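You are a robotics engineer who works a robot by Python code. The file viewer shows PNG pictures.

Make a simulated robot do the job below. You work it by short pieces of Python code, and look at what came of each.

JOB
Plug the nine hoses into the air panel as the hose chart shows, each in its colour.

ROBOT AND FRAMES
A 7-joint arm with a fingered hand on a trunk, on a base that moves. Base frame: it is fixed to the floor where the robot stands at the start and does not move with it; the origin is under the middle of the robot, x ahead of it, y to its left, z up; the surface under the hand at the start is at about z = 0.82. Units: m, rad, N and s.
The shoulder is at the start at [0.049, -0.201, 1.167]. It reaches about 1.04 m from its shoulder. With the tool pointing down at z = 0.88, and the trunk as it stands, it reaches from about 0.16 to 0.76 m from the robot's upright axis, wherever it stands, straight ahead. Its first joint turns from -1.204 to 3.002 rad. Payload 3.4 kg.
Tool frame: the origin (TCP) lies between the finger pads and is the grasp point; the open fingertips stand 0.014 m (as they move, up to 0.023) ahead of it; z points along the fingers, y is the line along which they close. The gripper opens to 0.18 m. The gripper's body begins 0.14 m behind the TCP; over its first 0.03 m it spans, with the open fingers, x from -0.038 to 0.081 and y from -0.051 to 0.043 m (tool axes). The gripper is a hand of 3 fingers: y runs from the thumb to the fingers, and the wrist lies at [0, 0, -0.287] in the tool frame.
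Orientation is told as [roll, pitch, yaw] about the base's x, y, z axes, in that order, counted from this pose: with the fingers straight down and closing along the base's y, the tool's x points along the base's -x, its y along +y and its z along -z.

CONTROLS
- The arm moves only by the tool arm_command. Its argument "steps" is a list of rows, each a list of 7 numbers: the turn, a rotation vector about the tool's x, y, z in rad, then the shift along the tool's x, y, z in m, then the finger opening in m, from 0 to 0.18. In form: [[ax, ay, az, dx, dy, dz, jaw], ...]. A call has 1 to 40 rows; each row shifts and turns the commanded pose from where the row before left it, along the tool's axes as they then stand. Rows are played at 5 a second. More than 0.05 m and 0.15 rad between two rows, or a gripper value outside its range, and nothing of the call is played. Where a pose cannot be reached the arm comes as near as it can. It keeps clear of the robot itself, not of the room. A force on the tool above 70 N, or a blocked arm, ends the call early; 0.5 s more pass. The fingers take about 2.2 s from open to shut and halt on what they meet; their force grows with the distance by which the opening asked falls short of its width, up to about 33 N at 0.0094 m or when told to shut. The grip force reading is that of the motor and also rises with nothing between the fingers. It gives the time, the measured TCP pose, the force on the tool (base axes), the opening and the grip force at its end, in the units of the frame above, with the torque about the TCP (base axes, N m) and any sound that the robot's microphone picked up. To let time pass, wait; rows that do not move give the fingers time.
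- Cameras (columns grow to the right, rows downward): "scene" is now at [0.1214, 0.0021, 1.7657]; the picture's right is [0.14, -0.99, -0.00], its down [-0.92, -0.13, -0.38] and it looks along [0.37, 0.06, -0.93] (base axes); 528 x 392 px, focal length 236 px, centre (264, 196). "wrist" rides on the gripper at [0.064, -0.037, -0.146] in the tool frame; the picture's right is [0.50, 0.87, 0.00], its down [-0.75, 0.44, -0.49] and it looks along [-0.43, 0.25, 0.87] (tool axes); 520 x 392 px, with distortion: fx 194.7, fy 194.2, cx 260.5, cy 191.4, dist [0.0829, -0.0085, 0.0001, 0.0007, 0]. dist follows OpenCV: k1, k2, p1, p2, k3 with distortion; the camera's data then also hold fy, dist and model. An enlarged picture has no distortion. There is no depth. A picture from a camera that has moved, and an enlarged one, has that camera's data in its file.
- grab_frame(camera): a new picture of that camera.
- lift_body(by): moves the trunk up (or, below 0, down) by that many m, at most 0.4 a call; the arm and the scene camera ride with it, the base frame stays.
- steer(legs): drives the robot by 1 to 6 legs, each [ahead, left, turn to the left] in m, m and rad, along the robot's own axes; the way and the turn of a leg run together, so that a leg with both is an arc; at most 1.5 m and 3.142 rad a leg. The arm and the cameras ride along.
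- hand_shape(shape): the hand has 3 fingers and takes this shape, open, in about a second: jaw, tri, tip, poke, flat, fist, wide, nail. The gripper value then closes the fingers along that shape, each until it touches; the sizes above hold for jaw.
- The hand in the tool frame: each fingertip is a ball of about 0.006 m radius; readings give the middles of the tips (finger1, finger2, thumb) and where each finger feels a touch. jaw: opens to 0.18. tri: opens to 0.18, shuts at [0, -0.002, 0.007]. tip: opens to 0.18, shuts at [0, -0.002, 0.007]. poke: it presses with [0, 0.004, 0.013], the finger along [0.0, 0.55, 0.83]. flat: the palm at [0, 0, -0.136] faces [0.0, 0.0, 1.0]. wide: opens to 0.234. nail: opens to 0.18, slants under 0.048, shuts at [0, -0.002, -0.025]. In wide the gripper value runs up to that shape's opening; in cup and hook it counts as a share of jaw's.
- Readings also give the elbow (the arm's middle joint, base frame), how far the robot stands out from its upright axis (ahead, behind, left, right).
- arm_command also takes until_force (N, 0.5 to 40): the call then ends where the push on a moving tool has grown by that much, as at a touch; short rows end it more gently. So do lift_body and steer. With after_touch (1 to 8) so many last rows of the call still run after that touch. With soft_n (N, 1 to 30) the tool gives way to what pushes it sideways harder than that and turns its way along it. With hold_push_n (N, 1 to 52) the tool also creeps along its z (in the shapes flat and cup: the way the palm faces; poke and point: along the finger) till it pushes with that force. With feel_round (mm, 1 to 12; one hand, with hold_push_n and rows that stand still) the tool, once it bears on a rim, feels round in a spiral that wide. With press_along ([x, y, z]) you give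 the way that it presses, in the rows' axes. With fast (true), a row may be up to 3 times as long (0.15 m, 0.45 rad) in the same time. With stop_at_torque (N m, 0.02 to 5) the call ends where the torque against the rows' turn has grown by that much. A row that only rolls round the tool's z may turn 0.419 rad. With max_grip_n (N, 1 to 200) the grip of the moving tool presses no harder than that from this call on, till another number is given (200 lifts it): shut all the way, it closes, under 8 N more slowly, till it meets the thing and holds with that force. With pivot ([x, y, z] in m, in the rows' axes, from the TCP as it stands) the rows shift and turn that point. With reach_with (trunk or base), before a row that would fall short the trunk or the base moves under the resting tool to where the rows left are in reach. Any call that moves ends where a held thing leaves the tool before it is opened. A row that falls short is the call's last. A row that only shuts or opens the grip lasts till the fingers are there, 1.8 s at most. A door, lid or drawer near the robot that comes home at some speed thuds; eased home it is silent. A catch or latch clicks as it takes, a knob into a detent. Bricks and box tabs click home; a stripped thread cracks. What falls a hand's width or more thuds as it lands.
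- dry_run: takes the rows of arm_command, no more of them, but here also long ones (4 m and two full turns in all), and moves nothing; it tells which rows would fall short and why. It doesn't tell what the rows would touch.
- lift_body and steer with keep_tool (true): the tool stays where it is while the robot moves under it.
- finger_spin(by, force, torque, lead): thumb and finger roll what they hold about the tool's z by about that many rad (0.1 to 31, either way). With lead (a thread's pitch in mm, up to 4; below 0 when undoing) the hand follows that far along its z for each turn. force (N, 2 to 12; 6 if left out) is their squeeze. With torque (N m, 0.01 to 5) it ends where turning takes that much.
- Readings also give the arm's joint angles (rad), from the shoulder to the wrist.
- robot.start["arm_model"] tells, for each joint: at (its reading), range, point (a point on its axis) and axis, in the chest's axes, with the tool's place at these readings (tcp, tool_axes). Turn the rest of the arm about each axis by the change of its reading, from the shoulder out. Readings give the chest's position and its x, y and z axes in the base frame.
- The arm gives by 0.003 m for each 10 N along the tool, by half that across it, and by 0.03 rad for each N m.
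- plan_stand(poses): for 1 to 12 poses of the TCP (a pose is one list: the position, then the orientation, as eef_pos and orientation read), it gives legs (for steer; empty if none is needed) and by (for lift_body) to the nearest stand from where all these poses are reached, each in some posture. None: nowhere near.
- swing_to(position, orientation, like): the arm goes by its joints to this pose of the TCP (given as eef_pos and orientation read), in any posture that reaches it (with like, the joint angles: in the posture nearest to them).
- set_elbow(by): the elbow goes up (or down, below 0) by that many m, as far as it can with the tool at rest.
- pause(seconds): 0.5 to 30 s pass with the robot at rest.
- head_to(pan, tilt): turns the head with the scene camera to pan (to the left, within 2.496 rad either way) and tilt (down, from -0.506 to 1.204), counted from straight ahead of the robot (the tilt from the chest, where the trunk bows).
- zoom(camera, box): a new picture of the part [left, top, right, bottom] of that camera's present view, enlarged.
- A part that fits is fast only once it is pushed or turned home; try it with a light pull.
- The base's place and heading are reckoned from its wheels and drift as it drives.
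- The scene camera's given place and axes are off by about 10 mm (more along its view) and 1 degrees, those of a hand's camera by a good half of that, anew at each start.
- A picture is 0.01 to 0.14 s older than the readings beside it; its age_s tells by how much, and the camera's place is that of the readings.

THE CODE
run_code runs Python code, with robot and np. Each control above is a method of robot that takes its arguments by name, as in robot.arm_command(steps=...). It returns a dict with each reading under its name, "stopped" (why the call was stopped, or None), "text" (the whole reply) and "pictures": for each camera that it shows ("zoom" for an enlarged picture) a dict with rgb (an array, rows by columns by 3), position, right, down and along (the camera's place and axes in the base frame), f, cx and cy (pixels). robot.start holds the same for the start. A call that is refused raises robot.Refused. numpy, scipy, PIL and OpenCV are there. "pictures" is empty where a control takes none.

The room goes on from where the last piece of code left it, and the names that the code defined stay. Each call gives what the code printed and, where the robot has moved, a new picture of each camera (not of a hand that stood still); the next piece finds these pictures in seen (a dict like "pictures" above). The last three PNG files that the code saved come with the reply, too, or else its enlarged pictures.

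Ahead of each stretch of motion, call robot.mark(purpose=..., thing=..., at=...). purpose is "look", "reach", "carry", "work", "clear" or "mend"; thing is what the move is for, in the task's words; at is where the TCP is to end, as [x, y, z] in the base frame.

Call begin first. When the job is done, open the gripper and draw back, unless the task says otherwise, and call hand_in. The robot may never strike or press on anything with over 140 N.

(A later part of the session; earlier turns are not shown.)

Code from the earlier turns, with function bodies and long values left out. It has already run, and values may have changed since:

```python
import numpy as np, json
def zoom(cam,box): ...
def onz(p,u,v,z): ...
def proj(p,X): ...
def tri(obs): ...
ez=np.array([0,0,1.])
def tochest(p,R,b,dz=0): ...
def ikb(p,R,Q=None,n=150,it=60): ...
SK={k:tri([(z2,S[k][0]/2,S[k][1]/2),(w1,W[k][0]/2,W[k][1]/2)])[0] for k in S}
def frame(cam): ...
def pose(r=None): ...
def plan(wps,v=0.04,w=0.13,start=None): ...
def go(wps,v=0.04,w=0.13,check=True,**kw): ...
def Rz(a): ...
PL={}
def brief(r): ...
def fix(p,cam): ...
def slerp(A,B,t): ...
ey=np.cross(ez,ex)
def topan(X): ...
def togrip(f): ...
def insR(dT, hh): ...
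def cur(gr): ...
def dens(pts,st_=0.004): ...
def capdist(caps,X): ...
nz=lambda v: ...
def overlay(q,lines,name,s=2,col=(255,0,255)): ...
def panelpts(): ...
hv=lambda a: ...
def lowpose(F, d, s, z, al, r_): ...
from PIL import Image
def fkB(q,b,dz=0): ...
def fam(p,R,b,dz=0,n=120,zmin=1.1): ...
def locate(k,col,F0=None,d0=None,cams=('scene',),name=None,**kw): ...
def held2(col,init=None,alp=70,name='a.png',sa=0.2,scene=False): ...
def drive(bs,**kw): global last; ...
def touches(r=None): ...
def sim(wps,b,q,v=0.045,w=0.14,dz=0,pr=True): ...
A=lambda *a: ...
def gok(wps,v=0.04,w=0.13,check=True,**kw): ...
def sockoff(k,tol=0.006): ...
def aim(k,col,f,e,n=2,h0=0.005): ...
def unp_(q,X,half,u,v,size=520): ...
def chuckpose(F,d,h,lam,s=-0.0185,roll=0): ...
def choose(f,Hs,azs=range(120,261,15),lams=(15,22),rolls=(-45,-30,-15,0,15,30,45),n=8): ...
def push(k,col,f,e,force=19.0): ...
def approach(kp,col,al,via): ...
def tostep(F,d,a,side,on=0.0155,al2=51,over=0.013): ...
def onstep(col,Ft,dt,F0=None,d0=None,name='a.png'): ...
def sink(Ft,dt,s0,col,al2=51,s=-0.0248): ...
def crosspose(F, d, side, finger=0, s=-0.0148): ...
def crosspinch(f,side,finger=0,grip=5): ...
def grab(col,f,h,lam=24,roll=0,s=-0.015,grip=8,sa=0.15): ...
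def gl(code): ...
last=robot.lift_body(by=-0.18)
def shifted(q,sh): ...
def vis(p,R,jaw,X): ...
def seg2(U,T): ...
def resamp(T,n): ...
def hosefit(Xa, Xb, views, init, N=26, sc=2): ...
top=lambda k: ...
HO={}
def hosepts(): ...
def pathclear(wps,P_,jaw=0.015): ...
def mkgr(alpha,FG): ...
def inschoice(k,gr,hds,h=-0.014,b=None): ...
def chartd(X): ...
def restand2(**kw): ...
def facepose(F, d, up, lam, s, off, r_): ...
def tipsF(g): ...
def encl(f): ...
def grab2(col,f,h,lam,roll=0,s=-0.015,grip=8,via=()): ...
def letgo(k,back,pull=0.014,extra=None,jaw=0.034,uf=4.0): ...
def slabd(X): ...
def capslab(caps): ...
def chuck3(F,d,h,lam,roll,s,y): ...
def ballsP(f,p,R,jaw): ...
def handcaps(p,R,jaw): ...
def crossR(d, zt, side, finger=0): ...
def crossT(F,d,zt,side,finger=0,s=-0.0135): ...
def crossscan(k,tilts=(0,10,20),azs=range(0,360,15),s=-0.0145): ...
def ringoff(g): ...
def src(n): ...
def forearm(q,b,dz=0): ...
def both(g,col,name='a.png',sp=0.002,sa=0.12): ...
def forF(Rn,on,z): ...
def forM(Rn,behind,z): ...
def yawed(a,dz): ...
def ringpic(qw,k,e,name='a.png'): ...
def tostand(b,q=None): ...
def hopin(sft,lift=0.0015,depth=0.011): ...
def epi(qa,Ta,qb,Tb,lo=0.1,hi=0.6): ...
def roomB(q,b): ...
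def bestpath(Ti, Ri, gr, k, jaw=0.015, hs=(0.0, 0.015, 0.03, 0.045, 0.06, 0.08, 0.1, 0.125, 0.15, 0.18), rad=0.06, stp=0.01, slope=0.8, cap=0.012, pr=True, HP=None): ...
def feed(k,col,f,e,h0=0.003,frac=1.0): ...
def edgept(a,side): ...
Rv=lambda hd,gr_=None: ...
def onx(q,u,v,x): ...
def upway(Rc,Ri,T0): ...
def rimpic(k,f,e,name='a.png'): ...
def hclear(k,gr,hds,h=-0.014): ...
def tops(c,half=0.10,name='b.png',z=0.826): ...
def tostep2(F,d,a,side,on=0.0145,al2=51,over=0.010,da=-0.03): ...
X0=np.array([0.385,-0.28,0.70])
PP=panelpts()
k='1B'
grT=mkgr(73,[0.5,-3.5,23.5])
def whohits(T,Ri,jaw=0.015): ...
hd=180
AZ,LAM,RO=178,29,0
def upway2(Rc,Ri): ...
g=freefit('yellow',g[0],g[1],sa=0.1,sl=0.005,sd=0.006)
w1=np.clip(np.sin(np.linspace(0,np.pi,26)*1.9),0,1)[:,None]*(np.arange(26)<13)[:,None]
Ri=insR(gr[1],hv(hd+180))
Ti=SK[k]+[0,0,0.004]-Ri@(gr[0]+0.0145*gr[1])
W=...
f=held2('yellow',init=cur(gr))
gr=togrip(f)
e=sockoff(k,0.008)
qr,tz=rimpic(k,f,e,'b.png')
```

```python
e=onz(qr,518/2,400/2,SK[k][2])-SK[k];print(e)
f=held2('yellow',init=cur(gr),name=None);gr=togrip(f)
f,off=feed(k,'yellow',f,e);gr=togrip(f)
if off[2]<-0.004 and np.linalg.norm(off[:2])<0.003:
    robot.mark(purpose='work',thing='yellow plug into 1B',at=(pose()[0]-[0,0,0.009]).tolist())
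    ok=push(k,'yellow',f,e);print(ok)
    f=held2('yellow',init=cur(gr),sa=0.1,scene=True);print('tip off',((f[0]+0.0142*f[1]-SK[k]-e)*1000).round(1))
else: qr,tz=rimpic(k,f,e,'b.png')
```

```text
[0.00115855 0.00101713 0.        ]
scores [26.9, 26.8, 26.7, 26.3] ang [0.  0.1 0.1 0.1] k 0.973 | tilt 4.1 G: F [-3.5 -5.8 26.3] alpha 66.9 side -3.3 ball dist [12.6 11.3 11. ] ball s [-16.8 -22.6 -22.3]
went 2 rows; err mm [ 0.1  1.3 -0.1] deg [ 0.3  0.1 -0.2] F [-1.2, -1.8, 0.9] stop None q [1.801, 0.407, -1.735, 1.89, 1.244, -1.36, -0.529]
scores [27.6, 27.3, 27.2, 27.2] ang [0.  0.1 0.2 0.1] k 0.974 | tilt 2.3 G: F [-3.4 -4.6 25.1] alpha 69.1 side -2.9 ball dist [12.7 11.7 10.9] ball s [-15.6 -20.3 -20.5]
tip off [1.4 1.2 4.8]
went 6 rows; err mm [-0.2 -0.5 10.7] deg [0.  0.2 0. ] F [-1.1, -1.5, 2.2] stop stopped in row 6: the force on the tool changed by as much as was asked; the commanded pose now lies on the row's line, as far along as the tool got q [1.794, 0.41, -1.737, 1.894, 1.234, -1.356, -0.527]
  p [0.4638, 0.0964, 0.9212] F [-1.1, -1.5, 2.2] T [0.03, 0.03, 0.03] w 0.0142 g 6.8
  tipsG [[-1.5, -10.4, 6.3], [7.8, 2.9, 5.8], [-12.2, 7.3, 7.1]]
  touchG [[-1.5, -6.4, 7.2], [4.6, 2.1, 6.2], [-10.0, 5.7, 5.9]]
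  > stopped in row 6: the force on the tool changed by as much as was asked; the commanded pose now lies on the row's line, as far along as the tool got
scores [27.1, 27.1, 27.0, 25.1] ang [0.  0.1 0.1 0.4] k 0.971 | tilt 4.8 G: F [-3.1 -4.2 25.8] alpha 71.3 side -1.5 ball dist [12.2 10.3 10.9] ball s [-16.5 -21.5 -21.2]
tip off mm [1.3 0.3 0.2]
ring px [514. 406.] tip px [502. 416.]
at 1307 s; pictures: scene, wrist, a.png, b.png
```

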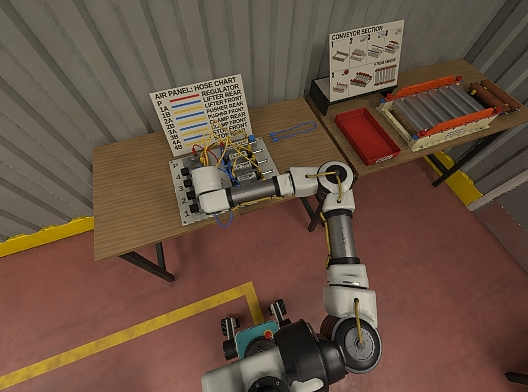

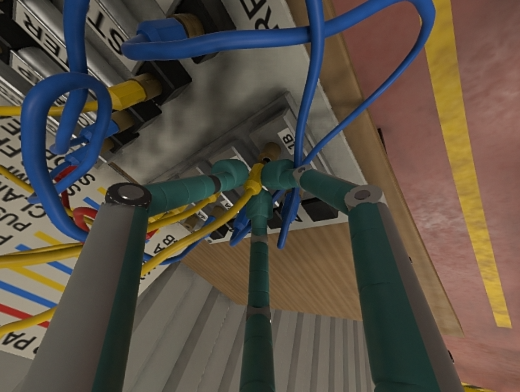

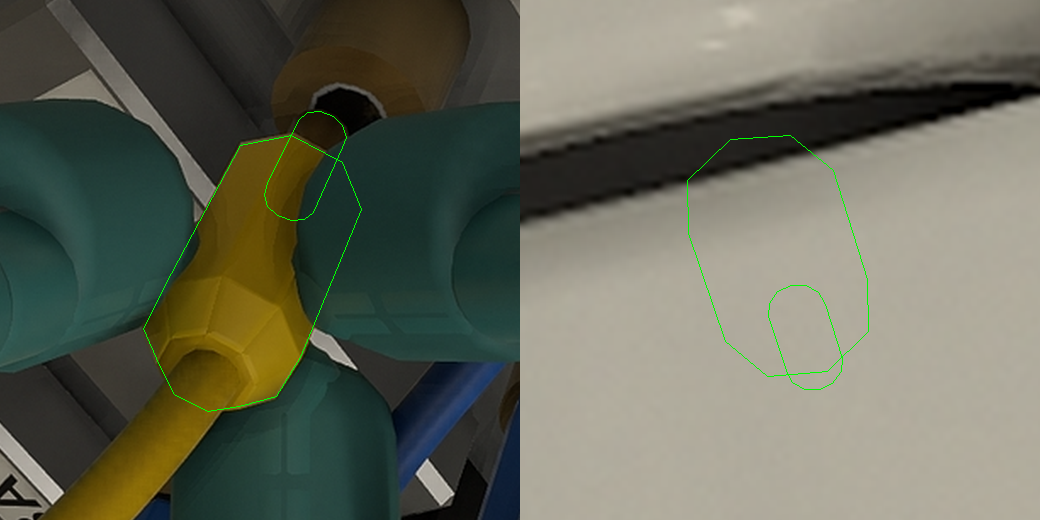

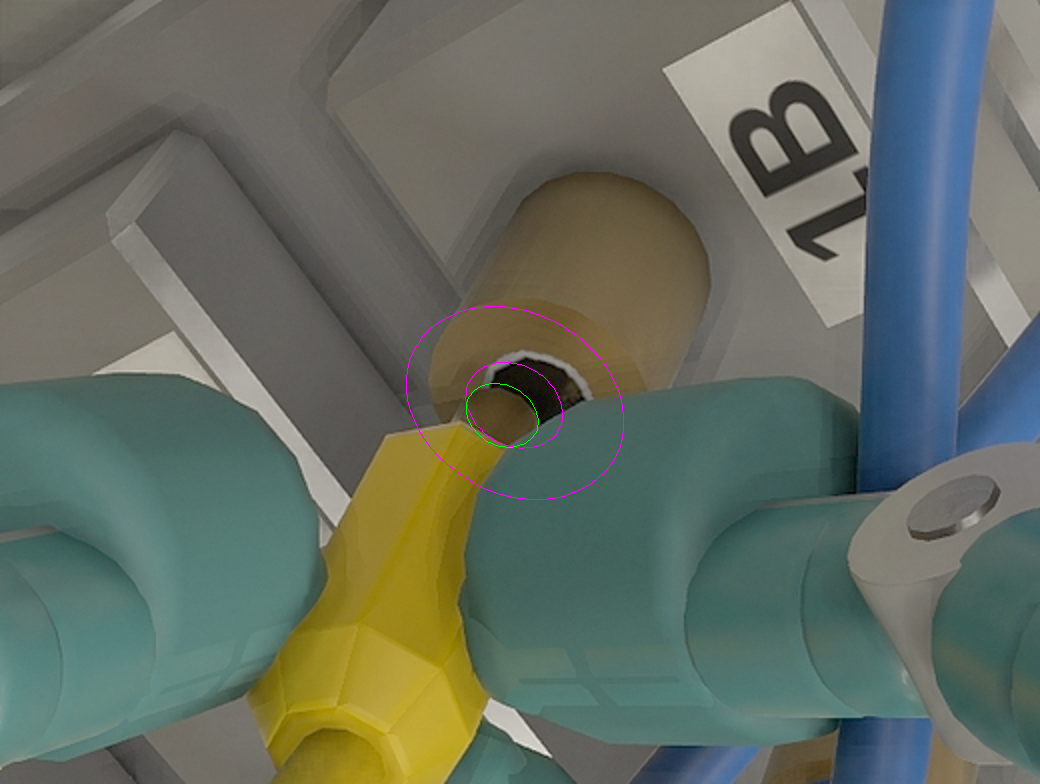

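```python
cs=onz(qr,536/2,399/2,SK[k][2]);sft=cs-tz;print(sft);p0=pose()[0];e=cs-SK[k]
r=hopin(sft,lift=0.0012);print('moved',((pose()[0]-p0)*1000).round(1))
f=held2('yellow',init=cur(gr),sa=0.1,scene=False,name='b.png');gr=togrip(f);off=f[0]+0.0142*f[1]-SK[k]-e;print('tip off',(off*1000).round(1))
if off[2]<-0.004 and np.linalg.norm(off[:2])<0.003:
    robot.mark(purpose='work',thing='yellow plug into 1B',at=(pose()[0]-[0,0,0.009]).tolist())
    ok=push(k,'yellow',f,e);print(ok)
    f=held2('yellow',init=cur(gr),sa=0.1);print('tip off',((f[0]+0.0142*f[1]-SK[k]-e)*1000).round(1))
else: qr,tz=rimpic(k,f,e,'a.png')
```

```text
[-0.0035043  -0.00033219  0.        ]
landed off mm [-2.1 -1.8  0. ]
went 5 rows; err mm [-0.6 -1.4  5.9] deg [-0.1 -0.1 -0. ] F [-0.3, 0.7, 1.1] stop stopped in row 5: the force on the tool changed by as much as was asked; the commanded pose now lies on the row's line, as far along as the tool got q [1.785, 0.419, -1.738, 1.915, 1.222, -1.358, -0.515]
  p [0.4601, 0.095, 0.9162] F [-0.3, 0.7, 1.1] T [0.01, 0.02, 0.04] w 0.0139 g 6.7
  tipsG [[0.7, -9.3, 5.8], [9.6, 3.1, 6.8], [-12.2, 7.3, 7.1]]
  touchG [[-0.5, -5.4, 8.2], [6.1, 2.9, 6.7], [-9.1, 5.2, 5.4]]
  > stopped in row 5: the force on the tool changed by as much as was asked; the commanded pose now lies on the row's line, as far along as the tool got
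moved [-3.7 -1.4 -5. ]
scores [21.3, 21.3, 21.2, 14.4] ang [0.  0.1 0.3 0.4] k 0.977 | tilt 6.4 G: F [-3.8 -2.9 26.6] alpha 72.5 side 0.2 ball dist [13.2 13.4  9.2] ball s [-17.9 -20.7 -21.7]
tip off [ 1.2 -1.4 -5. ]
went 11 rows; err mm [-0.6  1.1 11. ] deg [-0.1  0.7  0.1] F [-1.0, -0.2, 14.8] stop None q [1.765, 0.414, -1.751, 1.909, 1.187, -1.346, -0.504]
  p [0.4604, 0.0976, 0.9071] F [-1.0, -0.2, 14.8] T [-0.01, -0.04, 0.01] w 0.0158 g 6.9
  tipsG [[0.4, -6.9, 4.4], [8.8, 4.8, 7.1], [-13.6, 8.6, 7.0]]
  touchG [[-1.2, -3.9, 7.9], [4.4, 4.3, 5.7], [-9.5, 6.2, 5.9]]
went down mm 9.1 of 9.1
False
scores [24.7, 24.6, 24.5, 24.3] ang [0.  0.  0.  0.1] k 0.977 | tilt 2.5 G: F [-4.3 -1.9 21.7] alpha 68.8 side -2.8 ball dist [11.6 12.4 11.1] ball s [-14.5 -16.7 -17. ]
tip off [ 0.  -0.3 -9.2]
at 1312 s; pictures: scene, wrist, b.png, a.png
```

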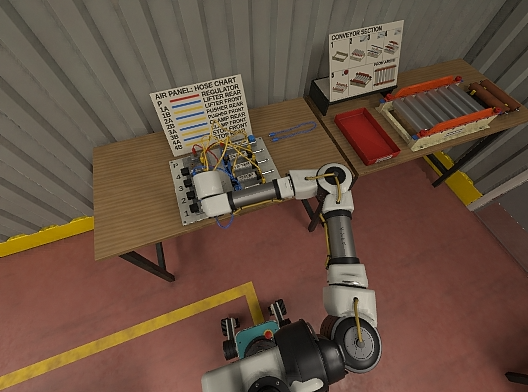

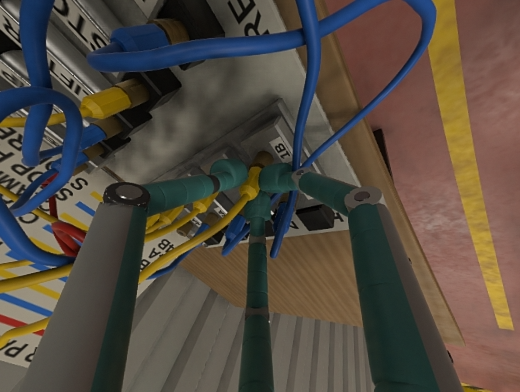

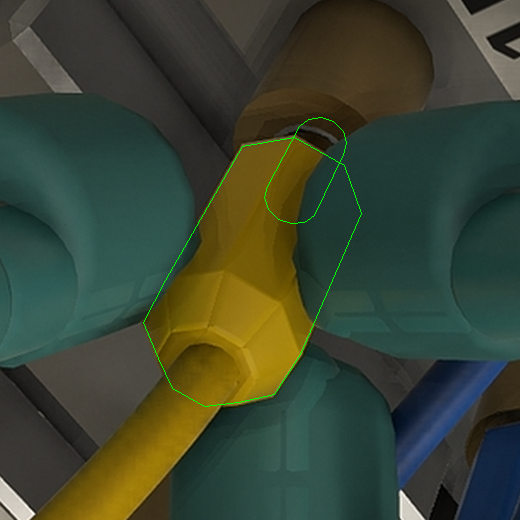

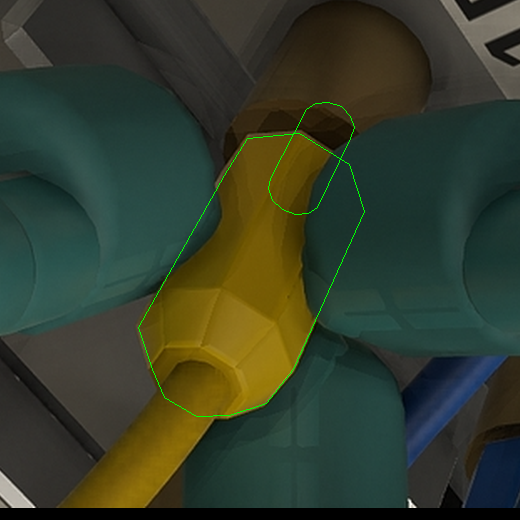

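```python
p,R=pose()
r=go([(p-[0,0,0.001],R,None),(p-[0,0,0.012],R,None)],v=0.002,until_force=14,check=False,max_grip_n=10);brief(r);print('went down mm',round((p-pose()[0])[2]*1000,1))
f=held2('yellow',init=cur(gr),sa=0.1);gr=togrip(f);print('tip off',((f[0]+0.0142*f[1]-SK[k]-e)*1000).round(1))
```

```text
went 7 rows; err mm [1.6 0.3 2.7] deg [-0.   0.2  0. ] F [-1.4, -1.5, 22.1] stop None q [1.747, 0.412, -1.758, 1.906, 1.166, -1.337, -0.497]
  p [0.462, 0.0979, 0.8978] F [-1.4, -1.5, 22.1] T [-0.01, -0.03, 0.03] w 0.0166 g 9.3
  tipsG [[1.4, -6.2, 3.5], [8.6, 5.5, 6.7], [-13.6, 8.6, 7.0]]
  touchG [[-0.6, -3.5, 8.6], [5.0, 3.7, 5.8], [-11.4, 7.0, 5.4]]
  > heard: snap
went down mm 9.3
scores [18.3, 4.4, 3.8, 3.1] ang [ 0.  15.5 15.5 15.1] k 0.976 | tilt 1.0 G: F [-4.3 -1.  17.6] alpha 65.6 side -4.1 ball dist [11.6 12.1 11.2] ball s [-11.1 -13.5 -12.9]
tip off [  0.1  -0.5 -14.4]
at 1314 s; pictures: scene, wrist, a.png
```

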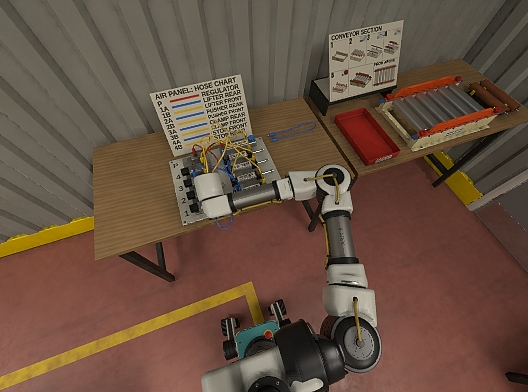

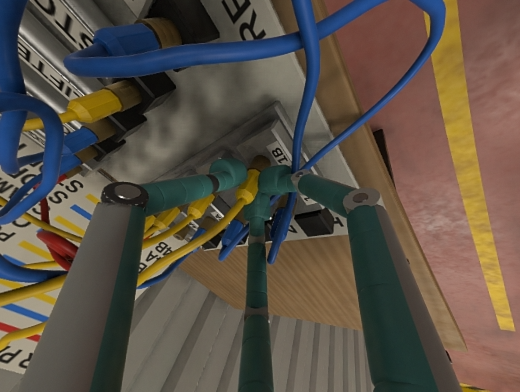

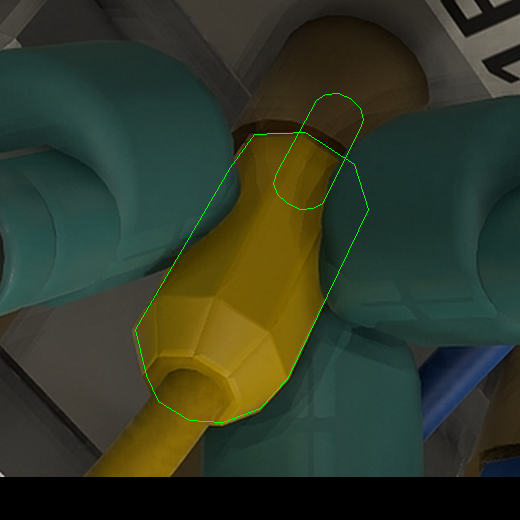

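```python
p,R=pose();back=np.array([0.003,-0.02,0])
ext=[(p+[0.010,-0.022,0.11],R,0.027),(p+[0.0,-0.018,0.16],R,0.027),(p+[-0.03,-0.015,0.22],R,0.027)]
r=letgo(k,back,pull=0.015,jaw=0.027,extra=ext);PP=panelpts()
qwB=fix(frame('wrist'),'wrist');Image.fromarray(qwB['rgb']).resize((1040,784),Image.BICUBIC).save('b.png')
```

```text
pull: F [0.5, 0.7, 0.8] rose mm 1.1 ['mean force: [-0.4, -0.04, 2.14]']
went 10 rows; err mm [0.6 1.3 1.8] deg [ 0.2 -0.3  0. ] F [0.7, 0.4, -0.7] stop None q [2.065, 0.431, -1.524, 1.878, 1.573, -1.574, -0.614]
heard []
at 1326 s; pictures: scene, wrist, b.png
```

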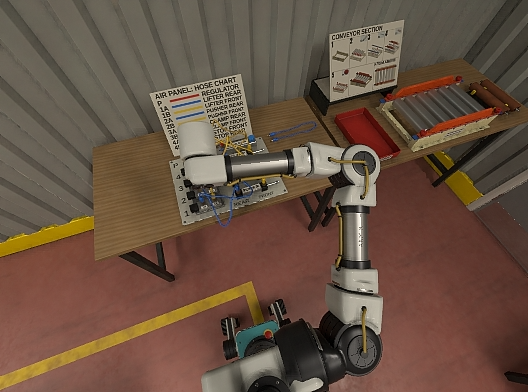

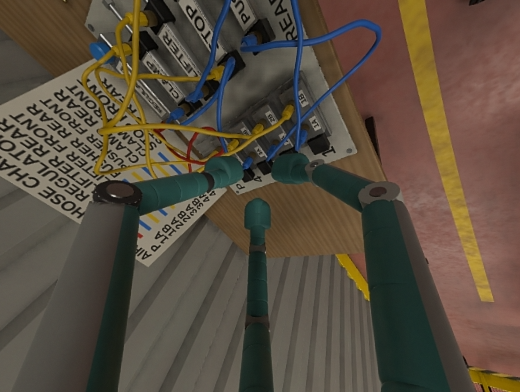

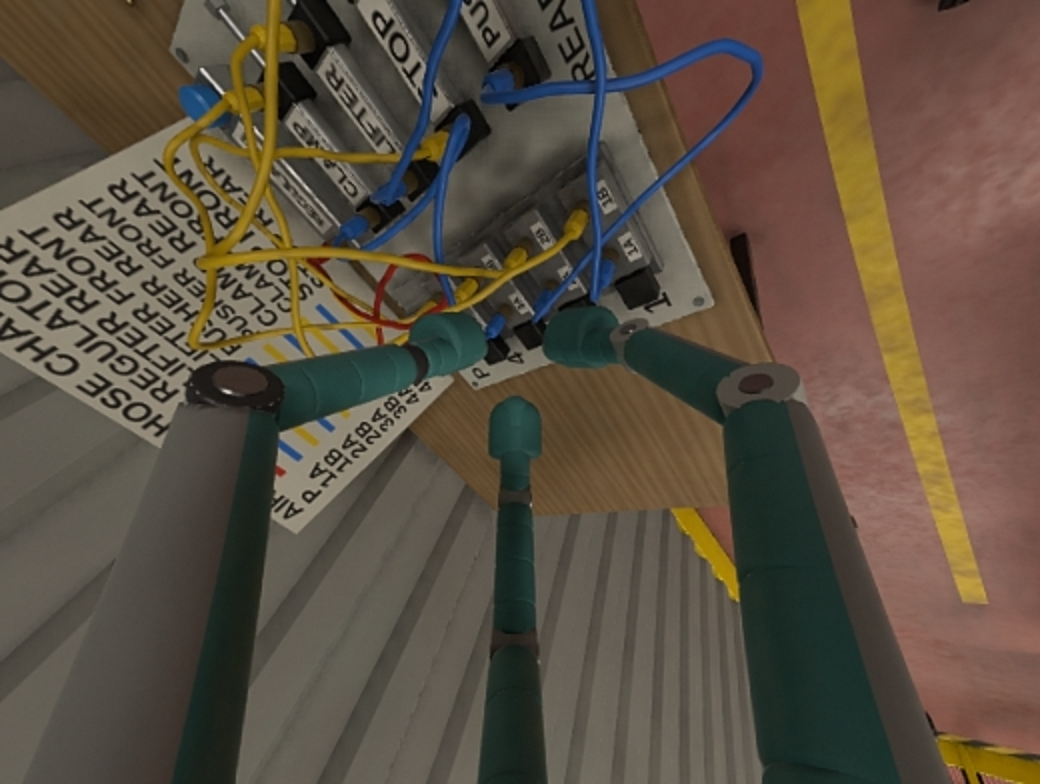

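```python
fa=locate('B4a','blue',cams=('scene',),name='b.png');fb=locate('B4b','blue',cams=('scene',));print(topan(fa[0]),topan(fb[0]))
print(last['stands out'],last['head pan, tilt'])
F,d=PL['B4a'][:2];Tp,Rp=lowpose(F,d,-0.0238,0.009,45,0.017)
Fb,db=PL['B4b'][:2];Bb=np.array([Fb+s_*db for s_ in np.linspace(-0.026,0,10)]);print('neighbour',capdist(handcaps(Tp,Rp,0.022),Bb).min()-0.0078)
for a in (0.17,0.23,0.24,0.25,0.26):
    dt=ey;Ft=edgept(a,-1)+0.0145*dt;Tc,R2=lowpose(Ft,dt,-0.0243,0.009,51,0.0182);To=Tc+[0,0,0.016]+0.010*dt
    print(a,Ft.round(3),capdist(handcaps(Tc,R2,0.0245),PP).min().round(3),capdist(handcaps(To,R2,0.015),PP).min().round(3),(capdist([(Ft,Ft+0.025*dt,0.003)],PP).min()).round(3),capdist(handcaps(Tc,R2,0.0245),hosepts()).min().round(3))
Ft=edgept(0.24,-1)+0.0145*ey;Tc,R2=lowpose(Ft,ey,-0.0243,0.009,51,0.0182)
for b in ([-0.16,-0.1,0.4],[-0.1,-0.1,0.3],[-0.05,-0.1,0.2],[-0.05,-0.05,0.0],[0,-0.05,0.0],[0,-0.1,0.15],[0.02,0.0,-0.2],[-0.05,-0.15,0.4]):
    out=[fam(T_,R_,np.array(b),n=60) for T_,R_ in ((Tp,Rp),(Tc,R2),(np.array([0.62,-0.33,1.31]),Rv(95)))]
    print(b,[None if q_ is None else q_.round(2).tolist() for q_ in out])
```

```text
B4a [ 0.7533 -0.2667  0.8268] dir 96.6 pitch 0.0 rms 0.55 moved [0.7 0.7 0. ]
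B4b [ 0.7927 -0.2622  0.8268] dir 97.0 pitch 0.0 rms 0.54 moved [0.2 0.6 0. ]
[ 0.26158569 -0.14760639] [ 0.30123681 -0.14554749]
[0.65, 0.273, 0.258, 0.399] [-0.302, 1.052]
neighbour -0.0006129428934243571
0.17 [ 0.658 -0.209  0.836] 0.017 0.014 0.028 0.099
0.23 [ 0.718 -0.205  0.836] 0.01 0.012 0.022 0.096
0.24 [ 0.728 -0.205  0.836] 0.019 0.015 0.027 0.099
0.25 [ 0.738 -0.204  0.836] 0.018 0.011 0.024 0.102
0.26 [ 0.748 -0.203  0.836] 0.018 0.011 0.024 0.107
[-0.16, -0.1, 0.4] [None, None, None]
[-0.1, -0.1, 0.3] [None, None, [2.55, 0.33, -2.51, 0.79, 2.13, -1.95, -0.25]]
[-0.05, -0.1, 0.2] [None, [1.44, 0.68, -1.33, 0.67, 2.28, -1.44, -0.51], [2.65, 0.29, -2.49, 1.01, 2.22, -1.9, -0.15]]
[-0.05, -0.05, 0.0] [None, None, [2.5, 0.1, -2.44, 0.72, 2.22, -1.91, -0.36]]
[0, -0.05, 0.0] [None, [1.5, 0.54, -1.47, 0.67, 2.37, -1.45, -0.57], [2.67, 0.23, -2.41, 1.09, 2.25, -1.85, -0.19]]
[0, -0.1, 0.15] [[1.51, 0.68, -1.45, 0.66, 2.27, -1.5, -0.57], [1.46, 0.82, -1.47, 1.04, 2.36, -1.27, -0.41], [2.78, 0.29, -2.52, 1.22, 2.31, -1.84, -0.08]]
[0.02, 0.0, -0.2] [None, None, [2.6, 0.12, -2.31, 0.97, 2.22, -1.84, -0.32]]
[-0.05, -0.15, 0.4] [[1.47, 0.9, -1.4, 0.69, 2.27, -1.47, -0.54], [1.32, 1.03, -1.25, 1.06, 2.28, -1.26, -0.35], [2.74, 0.5, -2.44, 1.2, 2.12, -2.0, 0.06]]
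at 1326 s; pictures: b.png
```

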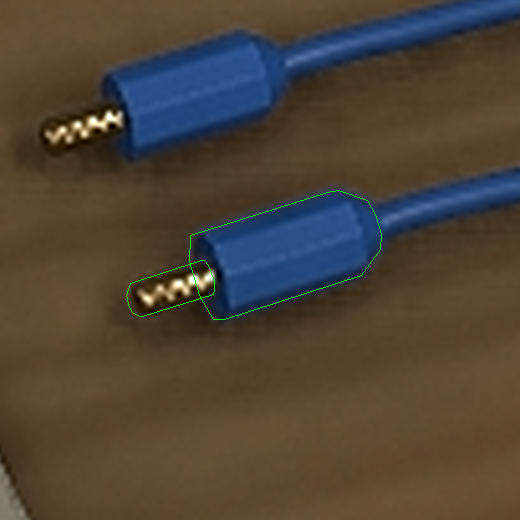

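```python
qc=np.array(last['joint angles']);bc=np.array(last['robot x, y, heading']);p,R=pose()
Th,Rp=lowpose(F,d,-0.0245,0.024,45,0.017)
for b1 in ([0.0,-0.13,0.3],[0.02,-0.13,0.2],[0.0,-0.18,0.35]):
    b1=np.array(b1);print('stand',b1)
    q0_=fam(Th+[-0.1,-0.05,0.25],Rv(110),b1,n=60)
    q1=sim([(Th+[0,0,0.04]-0.015*d,Rp,None),(Tp,Rp,None)],b1,q0_);print(forearm(q1,b1),roomB(q1,b1))
    q2=sim([(Tc,R2,None)],b1,q1)
    q3=sim([(Tc+[0,-0.02,0.06],R2,None),(np.array([0.72,-0.31,1.05]),Rv(95),None),(np.array([0.62,-0.34,1.31]),Rv(95),None),(np.array([0.50,-0.33,1.31]),Rv(95),None)],b1,q2)
print('second phase')
gF2=mkgr(68,[-2,-7,26])
for b2 in ([-0.19,0.06,0.0],[-0.15,0.1,0.2],[-0.14,0.14,0.2],[-0.16,0.18,0.25],[-0.14,0.2,0.1],[-0.18,0.15,0.4]):
    b2=np.array(b2);res=[]
    for kk_,g_,hd_ in (('SF',gF2,190),('SF',gF2,70),('4A',grT,110),('4A',grT,160)):
        Ri=insR(g_[1],hv(hd_+180));Ti=SK[kk_]+[0,0,-0.02]-Ri@(g_[0]+0.0145*g_[1]);q_=fam(Ti,Ri,b2,n=50,zmin=1.05);res.append(None if q_ is None else round(q_[3],2))
    for T_,R_ in (chuckpose(np.array([0.42,-0.22,0.58]),-ez,hv(190),29),(np.array([0.32,-0.23,0.80]),chuckpose(X0,-ez,hv(190),29)[1]),(np.array([0.34,-0.23,1.09]),Rv(95))):
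        Q,e_=ikb(*tochest(T_,R_,b2),Q=np.array([[0.2,0.65,-0.55,1.9,0.3,-1.2,-1.4],[2.48,0.75,-2.08,2.0,1.9,-1.76,0.47]]),it=40);i=e_.argmin();res.append(round(Q[i][3],2) if e_[i]<2e-3 else None)
    print(b2,res)
```

```text
stand [ 0.   -0.13  0.3 ]
10 rows; end [ 1.7   0.92 -1.91  0.92  2.59 -1.29 -0.58  0.    1.17] min margins [0.46 1.26 0.33 0.8  0.27 0.34 2.42] err 0.0 elbow 1.17
(array([ 0.435, -0.507,  1.165]), array([ 0.779, -0.491,  1.042]), 338) [0.273, 0.16, 0.056]
2 rows; end [ 1.71  1.   -1.92  1.19  2.66 -1.09 -0.5   0.    1.17] min margins [1.26 1.37 0.64 1.03 0.21 0.82 2.46] err 0.0 elbow 1.17
24 rows; end [ 2.97  0.64 -2.29  1.73  2.29 -2.01  0.4   0.03  1.47] min margins [0.   0.94 0.2  0.78 0.23 0.   2.55] err 0.028 elbow 1.18
stand [ 0.02 -0.13  0.2 ]
10 rows; end [ 1.62  0.85 -1.73  0.98  2.46 -1.3  -0.5   0.    1.15] min margins [0.62 1.21 0.55 0.79 0.41 0.27 2.5 ] err 0.0 elbow 1.15
(array([ 0.431, -0.526,  1.15 ]), array([ 0.779, -0.491,  1.042]), 338) [0.258, 0.16, 0.056]
2 rows; end [ 1.6   0.93 -1.74  1.23  2.52 -1.09 -0.41  0.    1.15] min margins [1.35 1.3  0.83 1.09 0.34 0.81 2.55] err 0.0 elbow 1.15
24 rows; end [ 2.97  0.58 -2.22  1.73  2.34 -2.01  0.38  0.    1.49] min margins [0.   0.87 0.33 0.78 0.35 0.   2.63] err 0.004 elbow 1.16
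stand [ 0.   -0.18  0.35]
10 rows; end [ 1.73  0.98 -1.92  1.07  2.57 -1.19 -0.49  0.    1.17] min margins [0.47 1.24 0.35 0.78 0.3  0.32 2.51] err 0.0 elbow 1.17
(array([ 0.443, -0.554,  1.171]), array([ 0.779, -0.491,  1.042]), 338) [0.278, 0.16, 0.056]
2 rows; end [ 1.72  1.03 -1.92  1.29  2.62 -0.99 -0.43  0.    1.17] min margins [1.24 1.41 0.64 1.15 0.24 0.92 2.55] err 0.0 elbow 1.17
24 rows; end [ 2.97  0.59 -2.27  1.72  2.35 -2.01  0.48  0.02  1.48] min margins [0.   0.89 0.21 0.79 0.26 0.   2.53] err 0.021 elbow 1.18
second phase
[-0.19  0.06  0.  ] [np.float64(1.72), np.float64(0.71), None, None, np.float64(1.77), np.float64(2.43), np.float64(2.01)]
[-0.15  0.1   0.2 ] [np.float64(2.0), np.float64(1.38), None, np.float64(1.08), np.float64(1.98), np.float64(2.51), np.float64(2.25)]
[-0.14  0.14  0.2 ] [np.float64(2.02), np.float64(1.45), np.float64(0.6), np.float64(1.24), np.float64(1.86), np.float64(2.51), np.float64(2.26)]
[-0.16  0.18  0.25] [np.float64(1.94), np.float64(1.39), np.float64(0.7), np.float64(1.26), np.float64(1.88), np.float64(2.44), np.float64(2.2)]
[-0.14  0.2   0.1 ] [np.float64(1.9), np.float64(1.34), np.float64(0.6), np.float64(1.23), np.float64(1.75), np.float64(2.41), np.float64(2.17)]
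[-0.18  0.15  0.4 ] [np.float64(1.98), np.float64(1.43), np.float64(0.72), np.float64(1.28), np.float64(1.79), np.float64(2.47), np.float64(2.23)]
at 1326 s; pictures: none, as the robot has not moved
```

```python
b1=np.array([0.02,-0.13,0.2])
def ride(T,R_,ba,bb_):
    Y=Rz(bb_[2]-ba[2]);return Y@(T-[ba[0],ba[1],0])+[bb_[0],bb_[1],0],Y@R_
Tl,Rl=np.array([0.72,-0.30,1.04]),slerp(Rv(100),Rp,0.45)
T0,R0w=ride(Tl,Rl,b1,bc);print(T0)
W=[(np.array([0.42,-0.10,1.14]),slerp(R,R0w,0.4),0.022),(np.array([0.44,-0.26,1.10]),slerp(R,R0w,0.8),0.022),(T0,R0w,0.022)]
q1=sim(W,bc,qc);print(min(pathclear(W,hosepts(),0.025)),robot.dry_run(steps=plan(W,0.045,0.14))['text'])
for t in np.linspace(0,1,5):
    b_=bc+t*(b1-bc);T_,R_,_=fkB(q1,b_);print(T_.round(2),forearm(q1,b_),roomB(q1,b_))
q2=sim([(Th+[0,0,0.04]-0.015*d,Rp,None),(Tp,Rp,None)],b1,q1)
```

```text
[ 0.46338827 -0.23961837  1.04      ]
12 rows; end [ 1.97  0.86 -1.61  1.48  1.86 -1.69  0.18  0.    1.25] min margins [0.85 0.9  0.96 0.62 1.   0.22 2.46] err 0.0 elbow 1.25
88 every row is in reach
fingertips at the last pose, as now bent (base frame): [[0.462, -0.218, 1.035], [0.478, -0.249, 1.031], [0.444, -0.248, 1.03]]
[ 0.46 -0.24  1.04] (array([ 0.123, -0.411,  1.25 ]), array([ 0.459, -0.28 ,  1.324]), 327) [0.43, 0.414, 0.297]
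[ 0.53 -0.26  1.04] (array([ 0.198, -0.443,  1.25 ]), array([ 0.528, -0.296,  1.324]), 327) [0.396, 0.398, 0.297]
[ 0.59 -0.27  1.04] (array([ 0.272, -0.473,  1.25 ]), array([ 0.594, -0.312,  1.324]), 330) [0.372, 0.382, 0.297]
[ 0.66 -0.29  1.04] (array([ 0.345, -0.503,  1.25 ]), array([ 0.66 , -0.326,  1.324]), 345) [0.353, 0.369, 0.297]
[ 0.72 -0.3   1.04] (array([ 0.417, -0.531,  1.25 ]), array([ 0.724, -0.341,  1.324]), 363) [0.335, 0.368, 0.297]
6 rows; end [ 1.48  0.87 -1.44  1.02  2.26 -1.35 -0.42  0.    1.12] min margins [1.06 1.28 0.99 0.98 0.6  0.4  2.58] err 0.0 elbow 1.12
at 1326 s; pictures: scene, wrist
```

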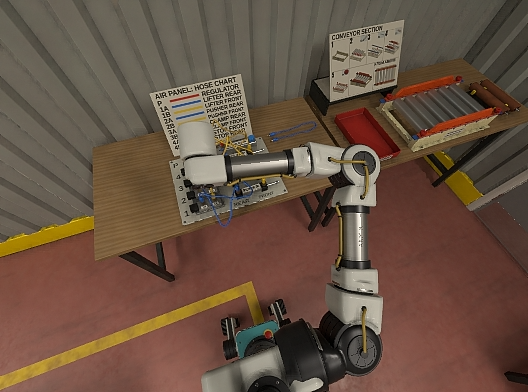

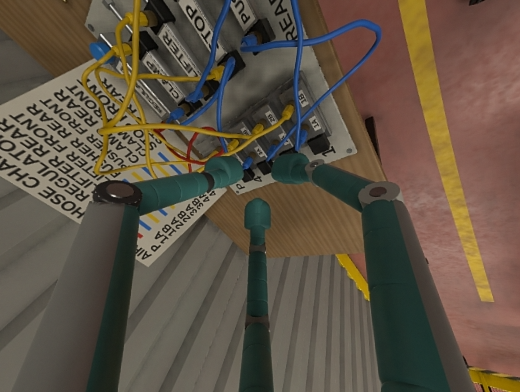

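```python
qf=fix(frame('scene'),'scene');legf=onz(qf,311,231,0.0);print('leg foot',legf)
robot.mark(purpose='reach',thing='blue hose plug',at=Tp.tolist())
W=[(np.array([0.42,-0.09,1.135]),slerp(R,R0w,0.45),0.022),(T0,R0w,0.022)]
print(min(pathclear(W,hosepts(),0.025)))
r=gok(W,v=0.045,w=0.14)
qpA=fix(robot.zoom(camera='scene',box=[165,105,295,230])['pictures']['zoom'],'scene');overlay(qpA,list(HO.values()),'a.png')
qwC=fix(frame('wrist'),'wrist')
if legf[0]>0.39:
    drive([b1.tolist()]);sh=restand2(cams=('scene',));print(sh)
    qL=fix(frame('scene'),'scene');u=proj(qL,np.array([0.56,0.0,0.97]))
    qpB=fix(zoom('scene',[u[0]-85,u[1]-63,u[0]+85,u[1]+63]),'scene');overlay(qpB,list(HO.values()),'b.png');qpA=shifted(qpA,sh);qwB=shifted(qwB,sh)
```

```text
leg foot [ 0.47285984 -0.53348489  0.        ]
87
went 12 rows; err mm [-4.5 -0.6 -0.3] deg [ 0.1  0.2 -0. ] F [-0.1, 0.6, 0.7] stop None q [1.958, 0.883, -1.585, 1.52, 1.845, -1.693, 0.199]
base [0.0201, -0.1273, 0.2] None tcp [0.7186, -0.2985, 1.0404] g 0.0 0.0227
scene 4A [-1.3 -0.3] 0.81 | scene SF [-0.4 -0.7] 0.78 | 
rms mm 0.053 max 0.38 cal [[ 1.8 -4.3  5.7  6.5  3.7  3.4]
 [ 0.5  1.2  2.5 -3.9  9.7 -6.6]] sd wrist [0.3 0.3 0.6 0.5 0.5 0.7] stands [[  6.1 -10.6 -16.3]
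 [  5.8  -7.9 -11.7]
 [  5.1  -7.6 -12. ]
 [  5.4  -7.5 -11.9]
 [  6.1  -8.6 -13.7]
 [  1.3 -10.4 -15.2]
 [ -2.1  -7.5 -11.4]
 [ -0.3  -8.4  -8.7]
 [  2.2  -9.7 -10.4]
 [  0.   -7.9 -14.8]
 [ -2.1  -5.7 -10.3]
 [  0.    0.7  -1.6]
 [ -0.1  -3.2  -5.9]
 [  0.2  -4.   -5.8]
 [  1.   -2.9  -4.6]
 [  0.4  -1.8  -4.3]
 [  2.   -2.4  -0.9]
 [  1.3  -2.8  -1.7]
 [ -0.2  -3.   -3.5]
 [  2.   -3.3  -1.5]
 [  2.5  -5.1  -2.8]
 [  2.3  -1.4   3.5]
 [  1.    0.1  -3. ]
 [ -0.7   0.7  -3.2]
 [  1.7   5.9  -0.2]
 [  0.7   0.9  -1.7]] sd sock [0.91 0.89 0.52]
panel shift mm [-0.8 -0.7] deg 0.13 2
[-0.00082114 -0.00067821  0.00000128]
at 1331 s; pictures: scene, wrist, a.png, b.png
```

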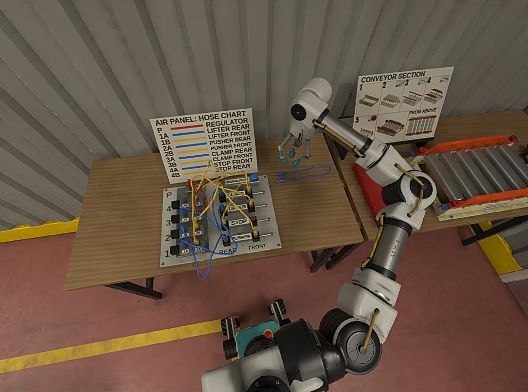

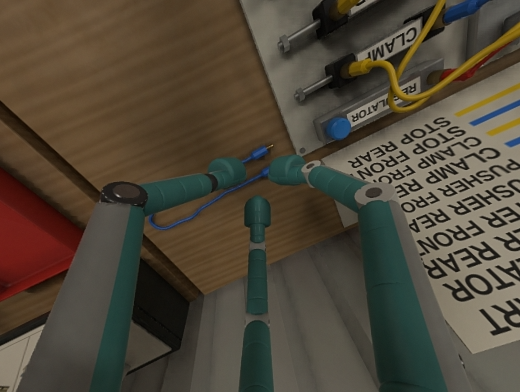

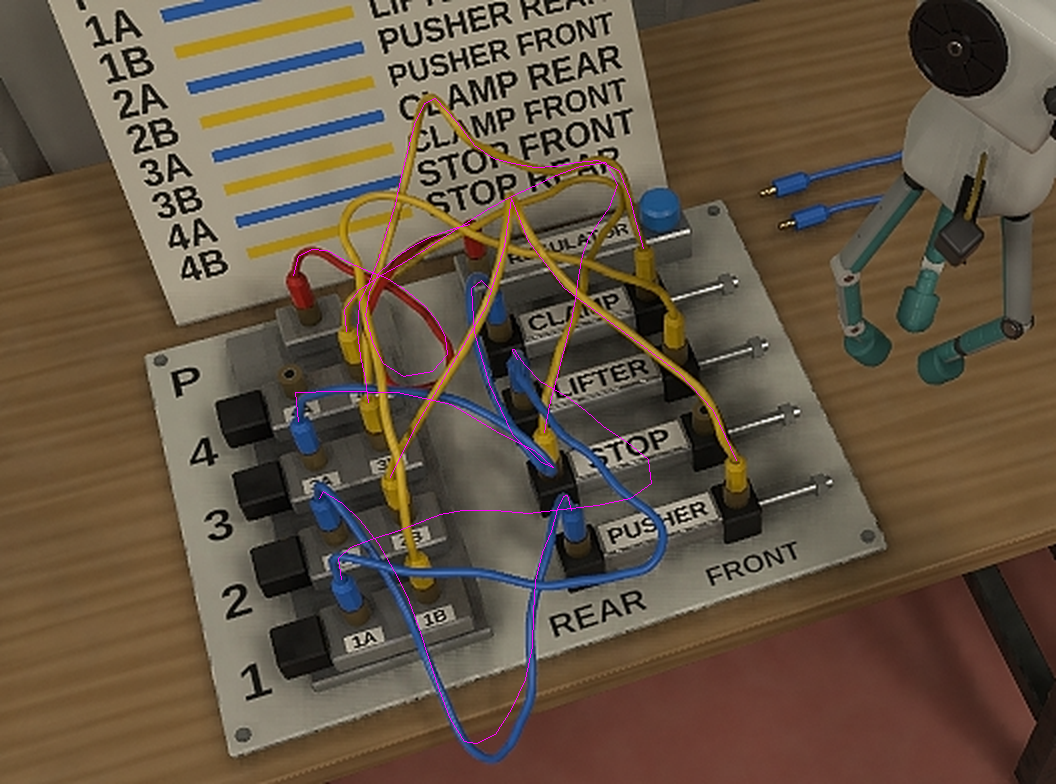

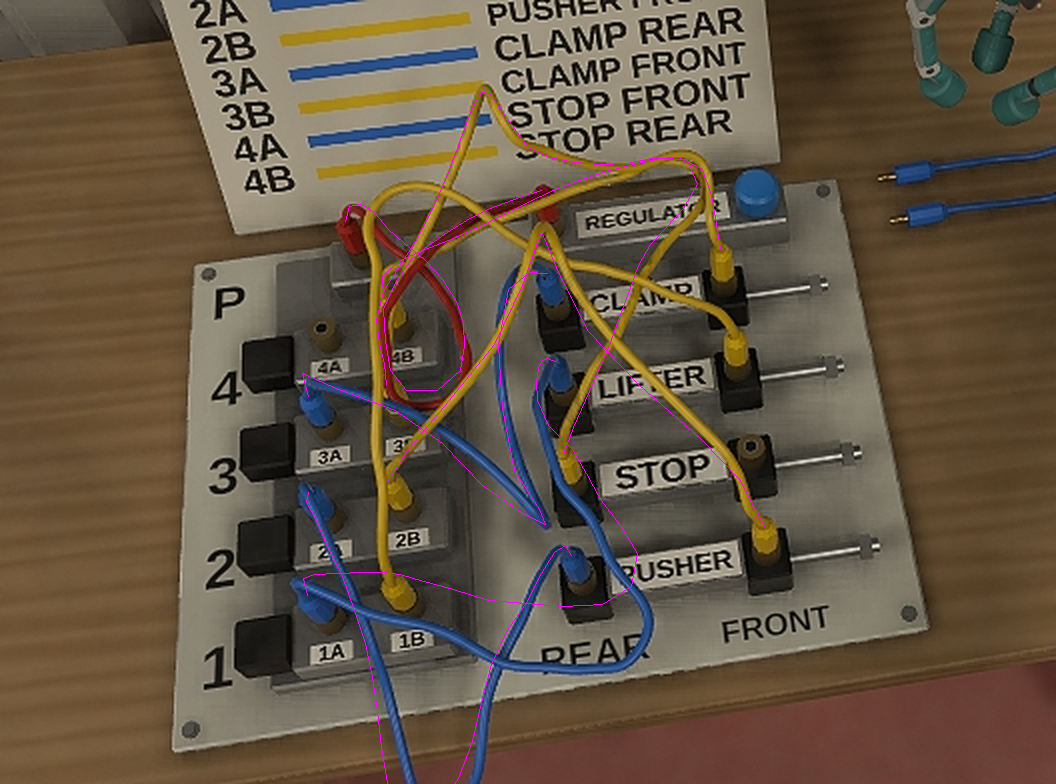

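```python
def match(qa,Ta,qb,Tb,n=60):
    A_=resamp(np.array(Ta)/2,n);B_=resamp(np.array(Tb)/2,2*n);C=np.zeros((n,2*n));XX=np.zeros((n,2*n,3))
    for i,a_ in enumerate(A_):
        for j,b_ in enumerate(B_):
            X_,r_=tri([(qa,*a_),(qb,*b_)]);XX[i,j]=X_;C[i,j]=(r_[0]*1000)**2+(100 if not 0.87<X_[2]<1.15 else 0)
    D=C[0].copy();bk=[]
    for i in range(1,n):
        M=D[None,:]+(np.linalg.norm(XX[i][:,None]-XX[i-1][None],axis=2)*1000-9)**2*0.02+np.where(np.arange(2*n)[:,None]<np.arange(2*n)[None],1e6,0);bk.append(M.argmin(1));D=M.min(1)+C[i]
    j=D.argmin();idx=[j]
    for b_ in bk[::-1]: j=b_[j];idx.append(j)
    P_=np.array([XX[i,j] for i,j in enumerate(idx[::-1])]);return np.array([P_[max(0,i-2):i+3].mean(0) for i in range(0,n,3)])
N1=match(qpA,[(415,555),(403,510),(385,440),(375,370),(365,300),(347,240),(352,210),(385,196),(420,207),(460,232),(510,250),(570,260),(620,275),(660,292),(675,315)],qpB,[(392,580),(383,540),(380,470),(378,400),(377,320),(372,240),(375,205),(410,186),(445,192),(490,220),(540,250),(600,270),(660,287),(715,305),(735,333)],n=45)
N2=match(qpA,[(340,572),(345,557),(390,565),(460,573),(530,582),(590,583),(650,570),(665,540),(635,495),(595,455),(560,425),(525,385),(514,360)],qpB,[(308,595),(300,583),(340,603),(400,625),(470,650),(520,668),(590,670),(635,660),(650,620),(620,570),(595,515),(560,475),(540,410),(550,362)],n=45)
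print(N1.round(3));print(N2.round(3))
HO['1B']=np.vstack([top('1B'),N1[1:],top('LF')]);HO['1A']=np.vstack([top('1A'),N2[1:],top('LR')])
overlay(qwB,[dens(HO[a_],0.005) for a_ in ('1A','1B')],'a.png')
hclear('SF',gF2,range(50,231,10));hclear('4A',grT,range(90,221,10))
```

```text
[[ 0.477  0.093  0.921]
 [ 0.494  0.093  0.934]
 [ 0.523  0.093  0.948]
 [ 0.55   0.091  0.965]
 [ 0.575  0.087  0.984]
 [ 0.6    0.084  1.004]
 [ 0.629  0.083  1.018]
 [ 0.655  0.078  1.032]
 [ 0.67   0.055  1.031]
 [ 0.668  0.027  1.014]
 [ 0.656  0.003  0.997]
 [ 0.643 -0.025  0.988]
 [ 0.633 -0.055  0.979]
 [ 0.631 -0.087  0.959]
 [ 0.628 -0.116  0.93 ]]
[[ 0.458  0.134  0.942]
 [ 0.448  0.119  0.953]
 [ 0.435  0.095  0.956]
 [ 0.424  0.07   0.956]
 [ 0.413  0.047  0.957]
 [ 0.4    0.023  0.96 ]
 [ 0.393 -0.001  0.958]
 [ 0.392 -0.027  0.951]
 [ 0.395 -0.051  0.953]
 [ 0.413 -0.063  0.957]
 [ 0.435 -0.056  0.967]
 [ 0.461 -0.044  0.97 ]
 [ 0.486 -0.031  0.971]
 [ 0.511 -0.016  0.975]
 [ 0.545 -0.008  0.967]]
SF 50 panel [22, 19] chart 232 hoses [-15, -17, -6, 13, 23, 37]
SF 60 panel [22, 19] chart 242 hoses [-9, -2, 5, 14, 21, 31]
SF 70 panel [22, 19] chart 247 hoses [-6, 1, 2, 3, 15, 32]
SF 80 panel [22, 19] chart 244 hoses [-6, -7, -7, -6, 10, 34]
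SF 90 panel [22, 19] chart 242 hoses [-5, -6, -6, -8, 5, 31]
SF 100 panel [22, 19] chart 241 hoses [2, 2, 1, -4, 1, 30]
SF 110 panel [22, 18] chart 240 hoses [6, 9, 9, -2, 0, 29]
SF 120 panel [22, 18] chart 240 hoses [10, 15, 14, -2, 0, 29]
SF 130 panel [22, 19] chart 240 hoses [15, 19, 14, -4, 2, 29]
SF 140 panel [22, 19] chart 242 hoses [11, 20, 9, -8, 6, 31]
SF 150 panel [22, 20] chart 244 hoses [7, 12, 3, -9, 10, 32]
SF 160 panel [18, 14] chart 246 hoses [4, 4, -3, -4, 12, 34]
SF 170 panel [11, 6] chart 250 hoses [0, -4, -10, 2, 15, 36]
SF 180 panel [7, 0] chart 254 hoses [-9, -7, -2, 9, 18, 38]
SF 190 panel [6, 0] chart 253 hoses [-4, -2, 3, 14, 21, 40]
SF 200 panel [10, 5] chart 250 hoses [-7, -6, 0, 11, 21, 38]
SF 210 panel [16, 13] chart 247 hoses [-9, -7, 0, 9, 19, 37]
SF 220 panel [22, 20] chart 245 hoses [-11, -7, -1, 7, 17, 36]
SF 230 panel [22, 19] chart 244 hoses [-10, -6, -1, 7, 17, 36]
4A 90 panel [20, 18] chart 120 hoses [20, 26, 33, 41, 52, 54]
4A 100 panel [20, 18] chart 118 hoses [21, 27, 35, 43, 49, 51]
4A 110 panel [20, 18] chart 118 hoses [24, 27, 32, 42, 45, 49]
4A 120 panel [18, 14] chart 117 hoses [22, 24, 30, 37, 40, 47]
4A 130 panel [14, 10] chart 118 hoses [19, 21, 27, 32, 37, 46]
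4A 140 panel [12, 6] chart 119 hoses [16, 19, 21, 28, 34, 45]
4A 150 panel [10, 3] chart 120 hoses [14, 17, 17, 25, 32, 44]
4A 160 panel [8, 1] chart 123 hoses [12, 16, 16, 23, 32, 45]
4A 170 panel [8, 1] chart 125 hoses [7, 13, 16, 23, 33, 46]
4A 180 panel [7, 1] chart 128 hoses [-2, 5, 15, 26, 36, 48]
4A 190 panel [8, 1] chart 128 hoses [-10, 1, 13, 31, 40, 50]
4A 200 panel [12, 7] chart 124 hoses [-5, 5, 15, 34, 43, 51]
4A 210 panel [17, 15] chart 122 hoses [7, 13, 19, 26, 35, 46]
4A 220 panel [20, 13] chart 119 hoses [0, 4, 8, 16, 27, 43]
at 1331 s; pictures: a.png
```

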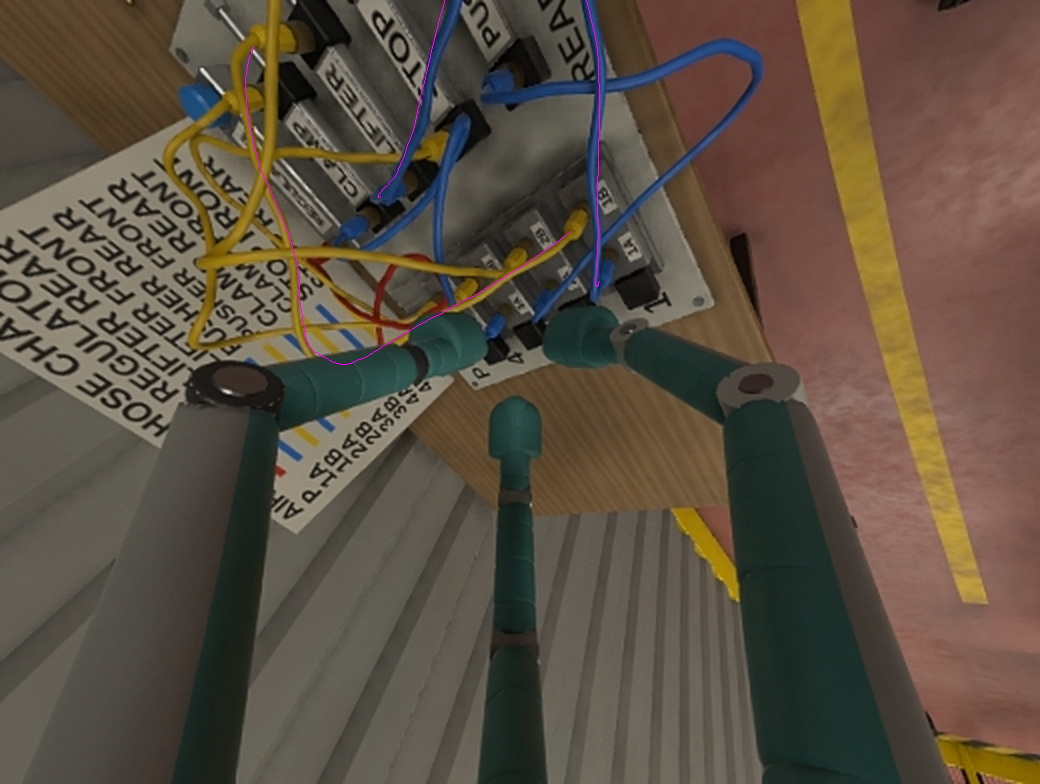

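```python
k='SF';b1b=np.array([-0.22,-0.10,0.15])
for hd_ in (60,70,110,120,130,140):
    Ri=insR(gF2[1],hv(hd_+180));Ti=SK[k]+[0,0,0.004]-Ri@(gF2[0]+0.0145*gF2[1]);print(hd_,end=' ')
    Wp,m=bestpath(Ti,Ri,gF2,k,rad=0.07,slope=1.1);q_=fam(Ti-[0,0,0.025],Ri,b1b,n=50);print('    ',whohits(Ti,Ri),whohits(Ti-[0,0,0.018],Ri),None if q_ is None else q_.round(2))
fa=locate('B4a','blue',cams=('scene',),name='b.png');fb=locate('B4b','blue',cams=('scene',))
```

```text
60 clear [-2, 7, 15, 21, 24, 28, 33, 41, 57, 78] offsets [(0, 0), (0, -10), (0, -10), (0, -10), (0, -10), (0, -10), (0, -10), (0, -10), (0, -10), (0, -10)]
     ['2B:-2 f2.2 z0.992'] ['4B:-1 f0.3 z0.957', '2B:-9 f2.3 z0.991'] None
70 clear [0, 11, 11, 12, 12, 21, 33, 41, 57, 77] offsets [(0, 0), (0, -10), (0, -10), (0, -10), (0, -10), (0, -10), (0, -10), (0, -10), (0, -10), (0, -10)]
     ['2B:0 f2.2 z0.986'] ['4B:2 f0.3 z0.951', '2B:-6 f2.3 z0.986'] None
110 clear [9, 16, 16, 16, 12, 4, 3, 18, 37, 60] offsets [(0, 0), (0, 10), (0, 10), (0, 20), (0, 30), (0, 40), (0, 20), (0, 20), (0, 20), (0, 20)]
     [] [] [ 1.82  0.17 -1.94  1.06  1.57 -1.58  0.14]
120 clear [15, 15, 19, 16, 12, 2, 4, 20, 39, 63] offsets [(0, 0), (0, 0), (0, 10), (0, 20), (0, 30), (10, 40), (10, 20), (10, 20), (10, 20), (10, 20)]
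     [] [] [ 1.89  0.21 -2.03  1.19  1.6  -1.48  0.05]
130 clear [19, 19, 18, 16, 5, 2, 12, 30, 49, 71] offsets [(0, 0), (-10, 0), (-10, 10), (-10, 20), (-10, 20), (-10, 0), (-10, 0), (-10, 0), (-10, 0), (-10, 0)]
     [] [] [ 1.89  0.28 -2.01  1.31  1.53 -1.44 -0.06]
140 clear [19, 13, 12, 11, 2, 5, 17, 33, 50, 74] offsets [(0, 0), (0, 0), (0, 10), (0, 20), (0, 20), (0, 0), (0, 0), (0, 0), (0, 0), (0, 0)]
     [] [] [ 1.87  0.35 -1.95  1.41  1.44 -1.42 -0.18]
B4a [ 0.7531 -0.2674  0.8268] dir 96.4 pitch 0.0 rms 0.27 moved [-0.  -0.3  0. ]
B4b [ 0.7929 -0.2625  0.8268] dir 96.0 pitch 0.0 rms 0.35 moved [ 0.3 -0.   0. ]
at 1331 s; pictures: b.png
```

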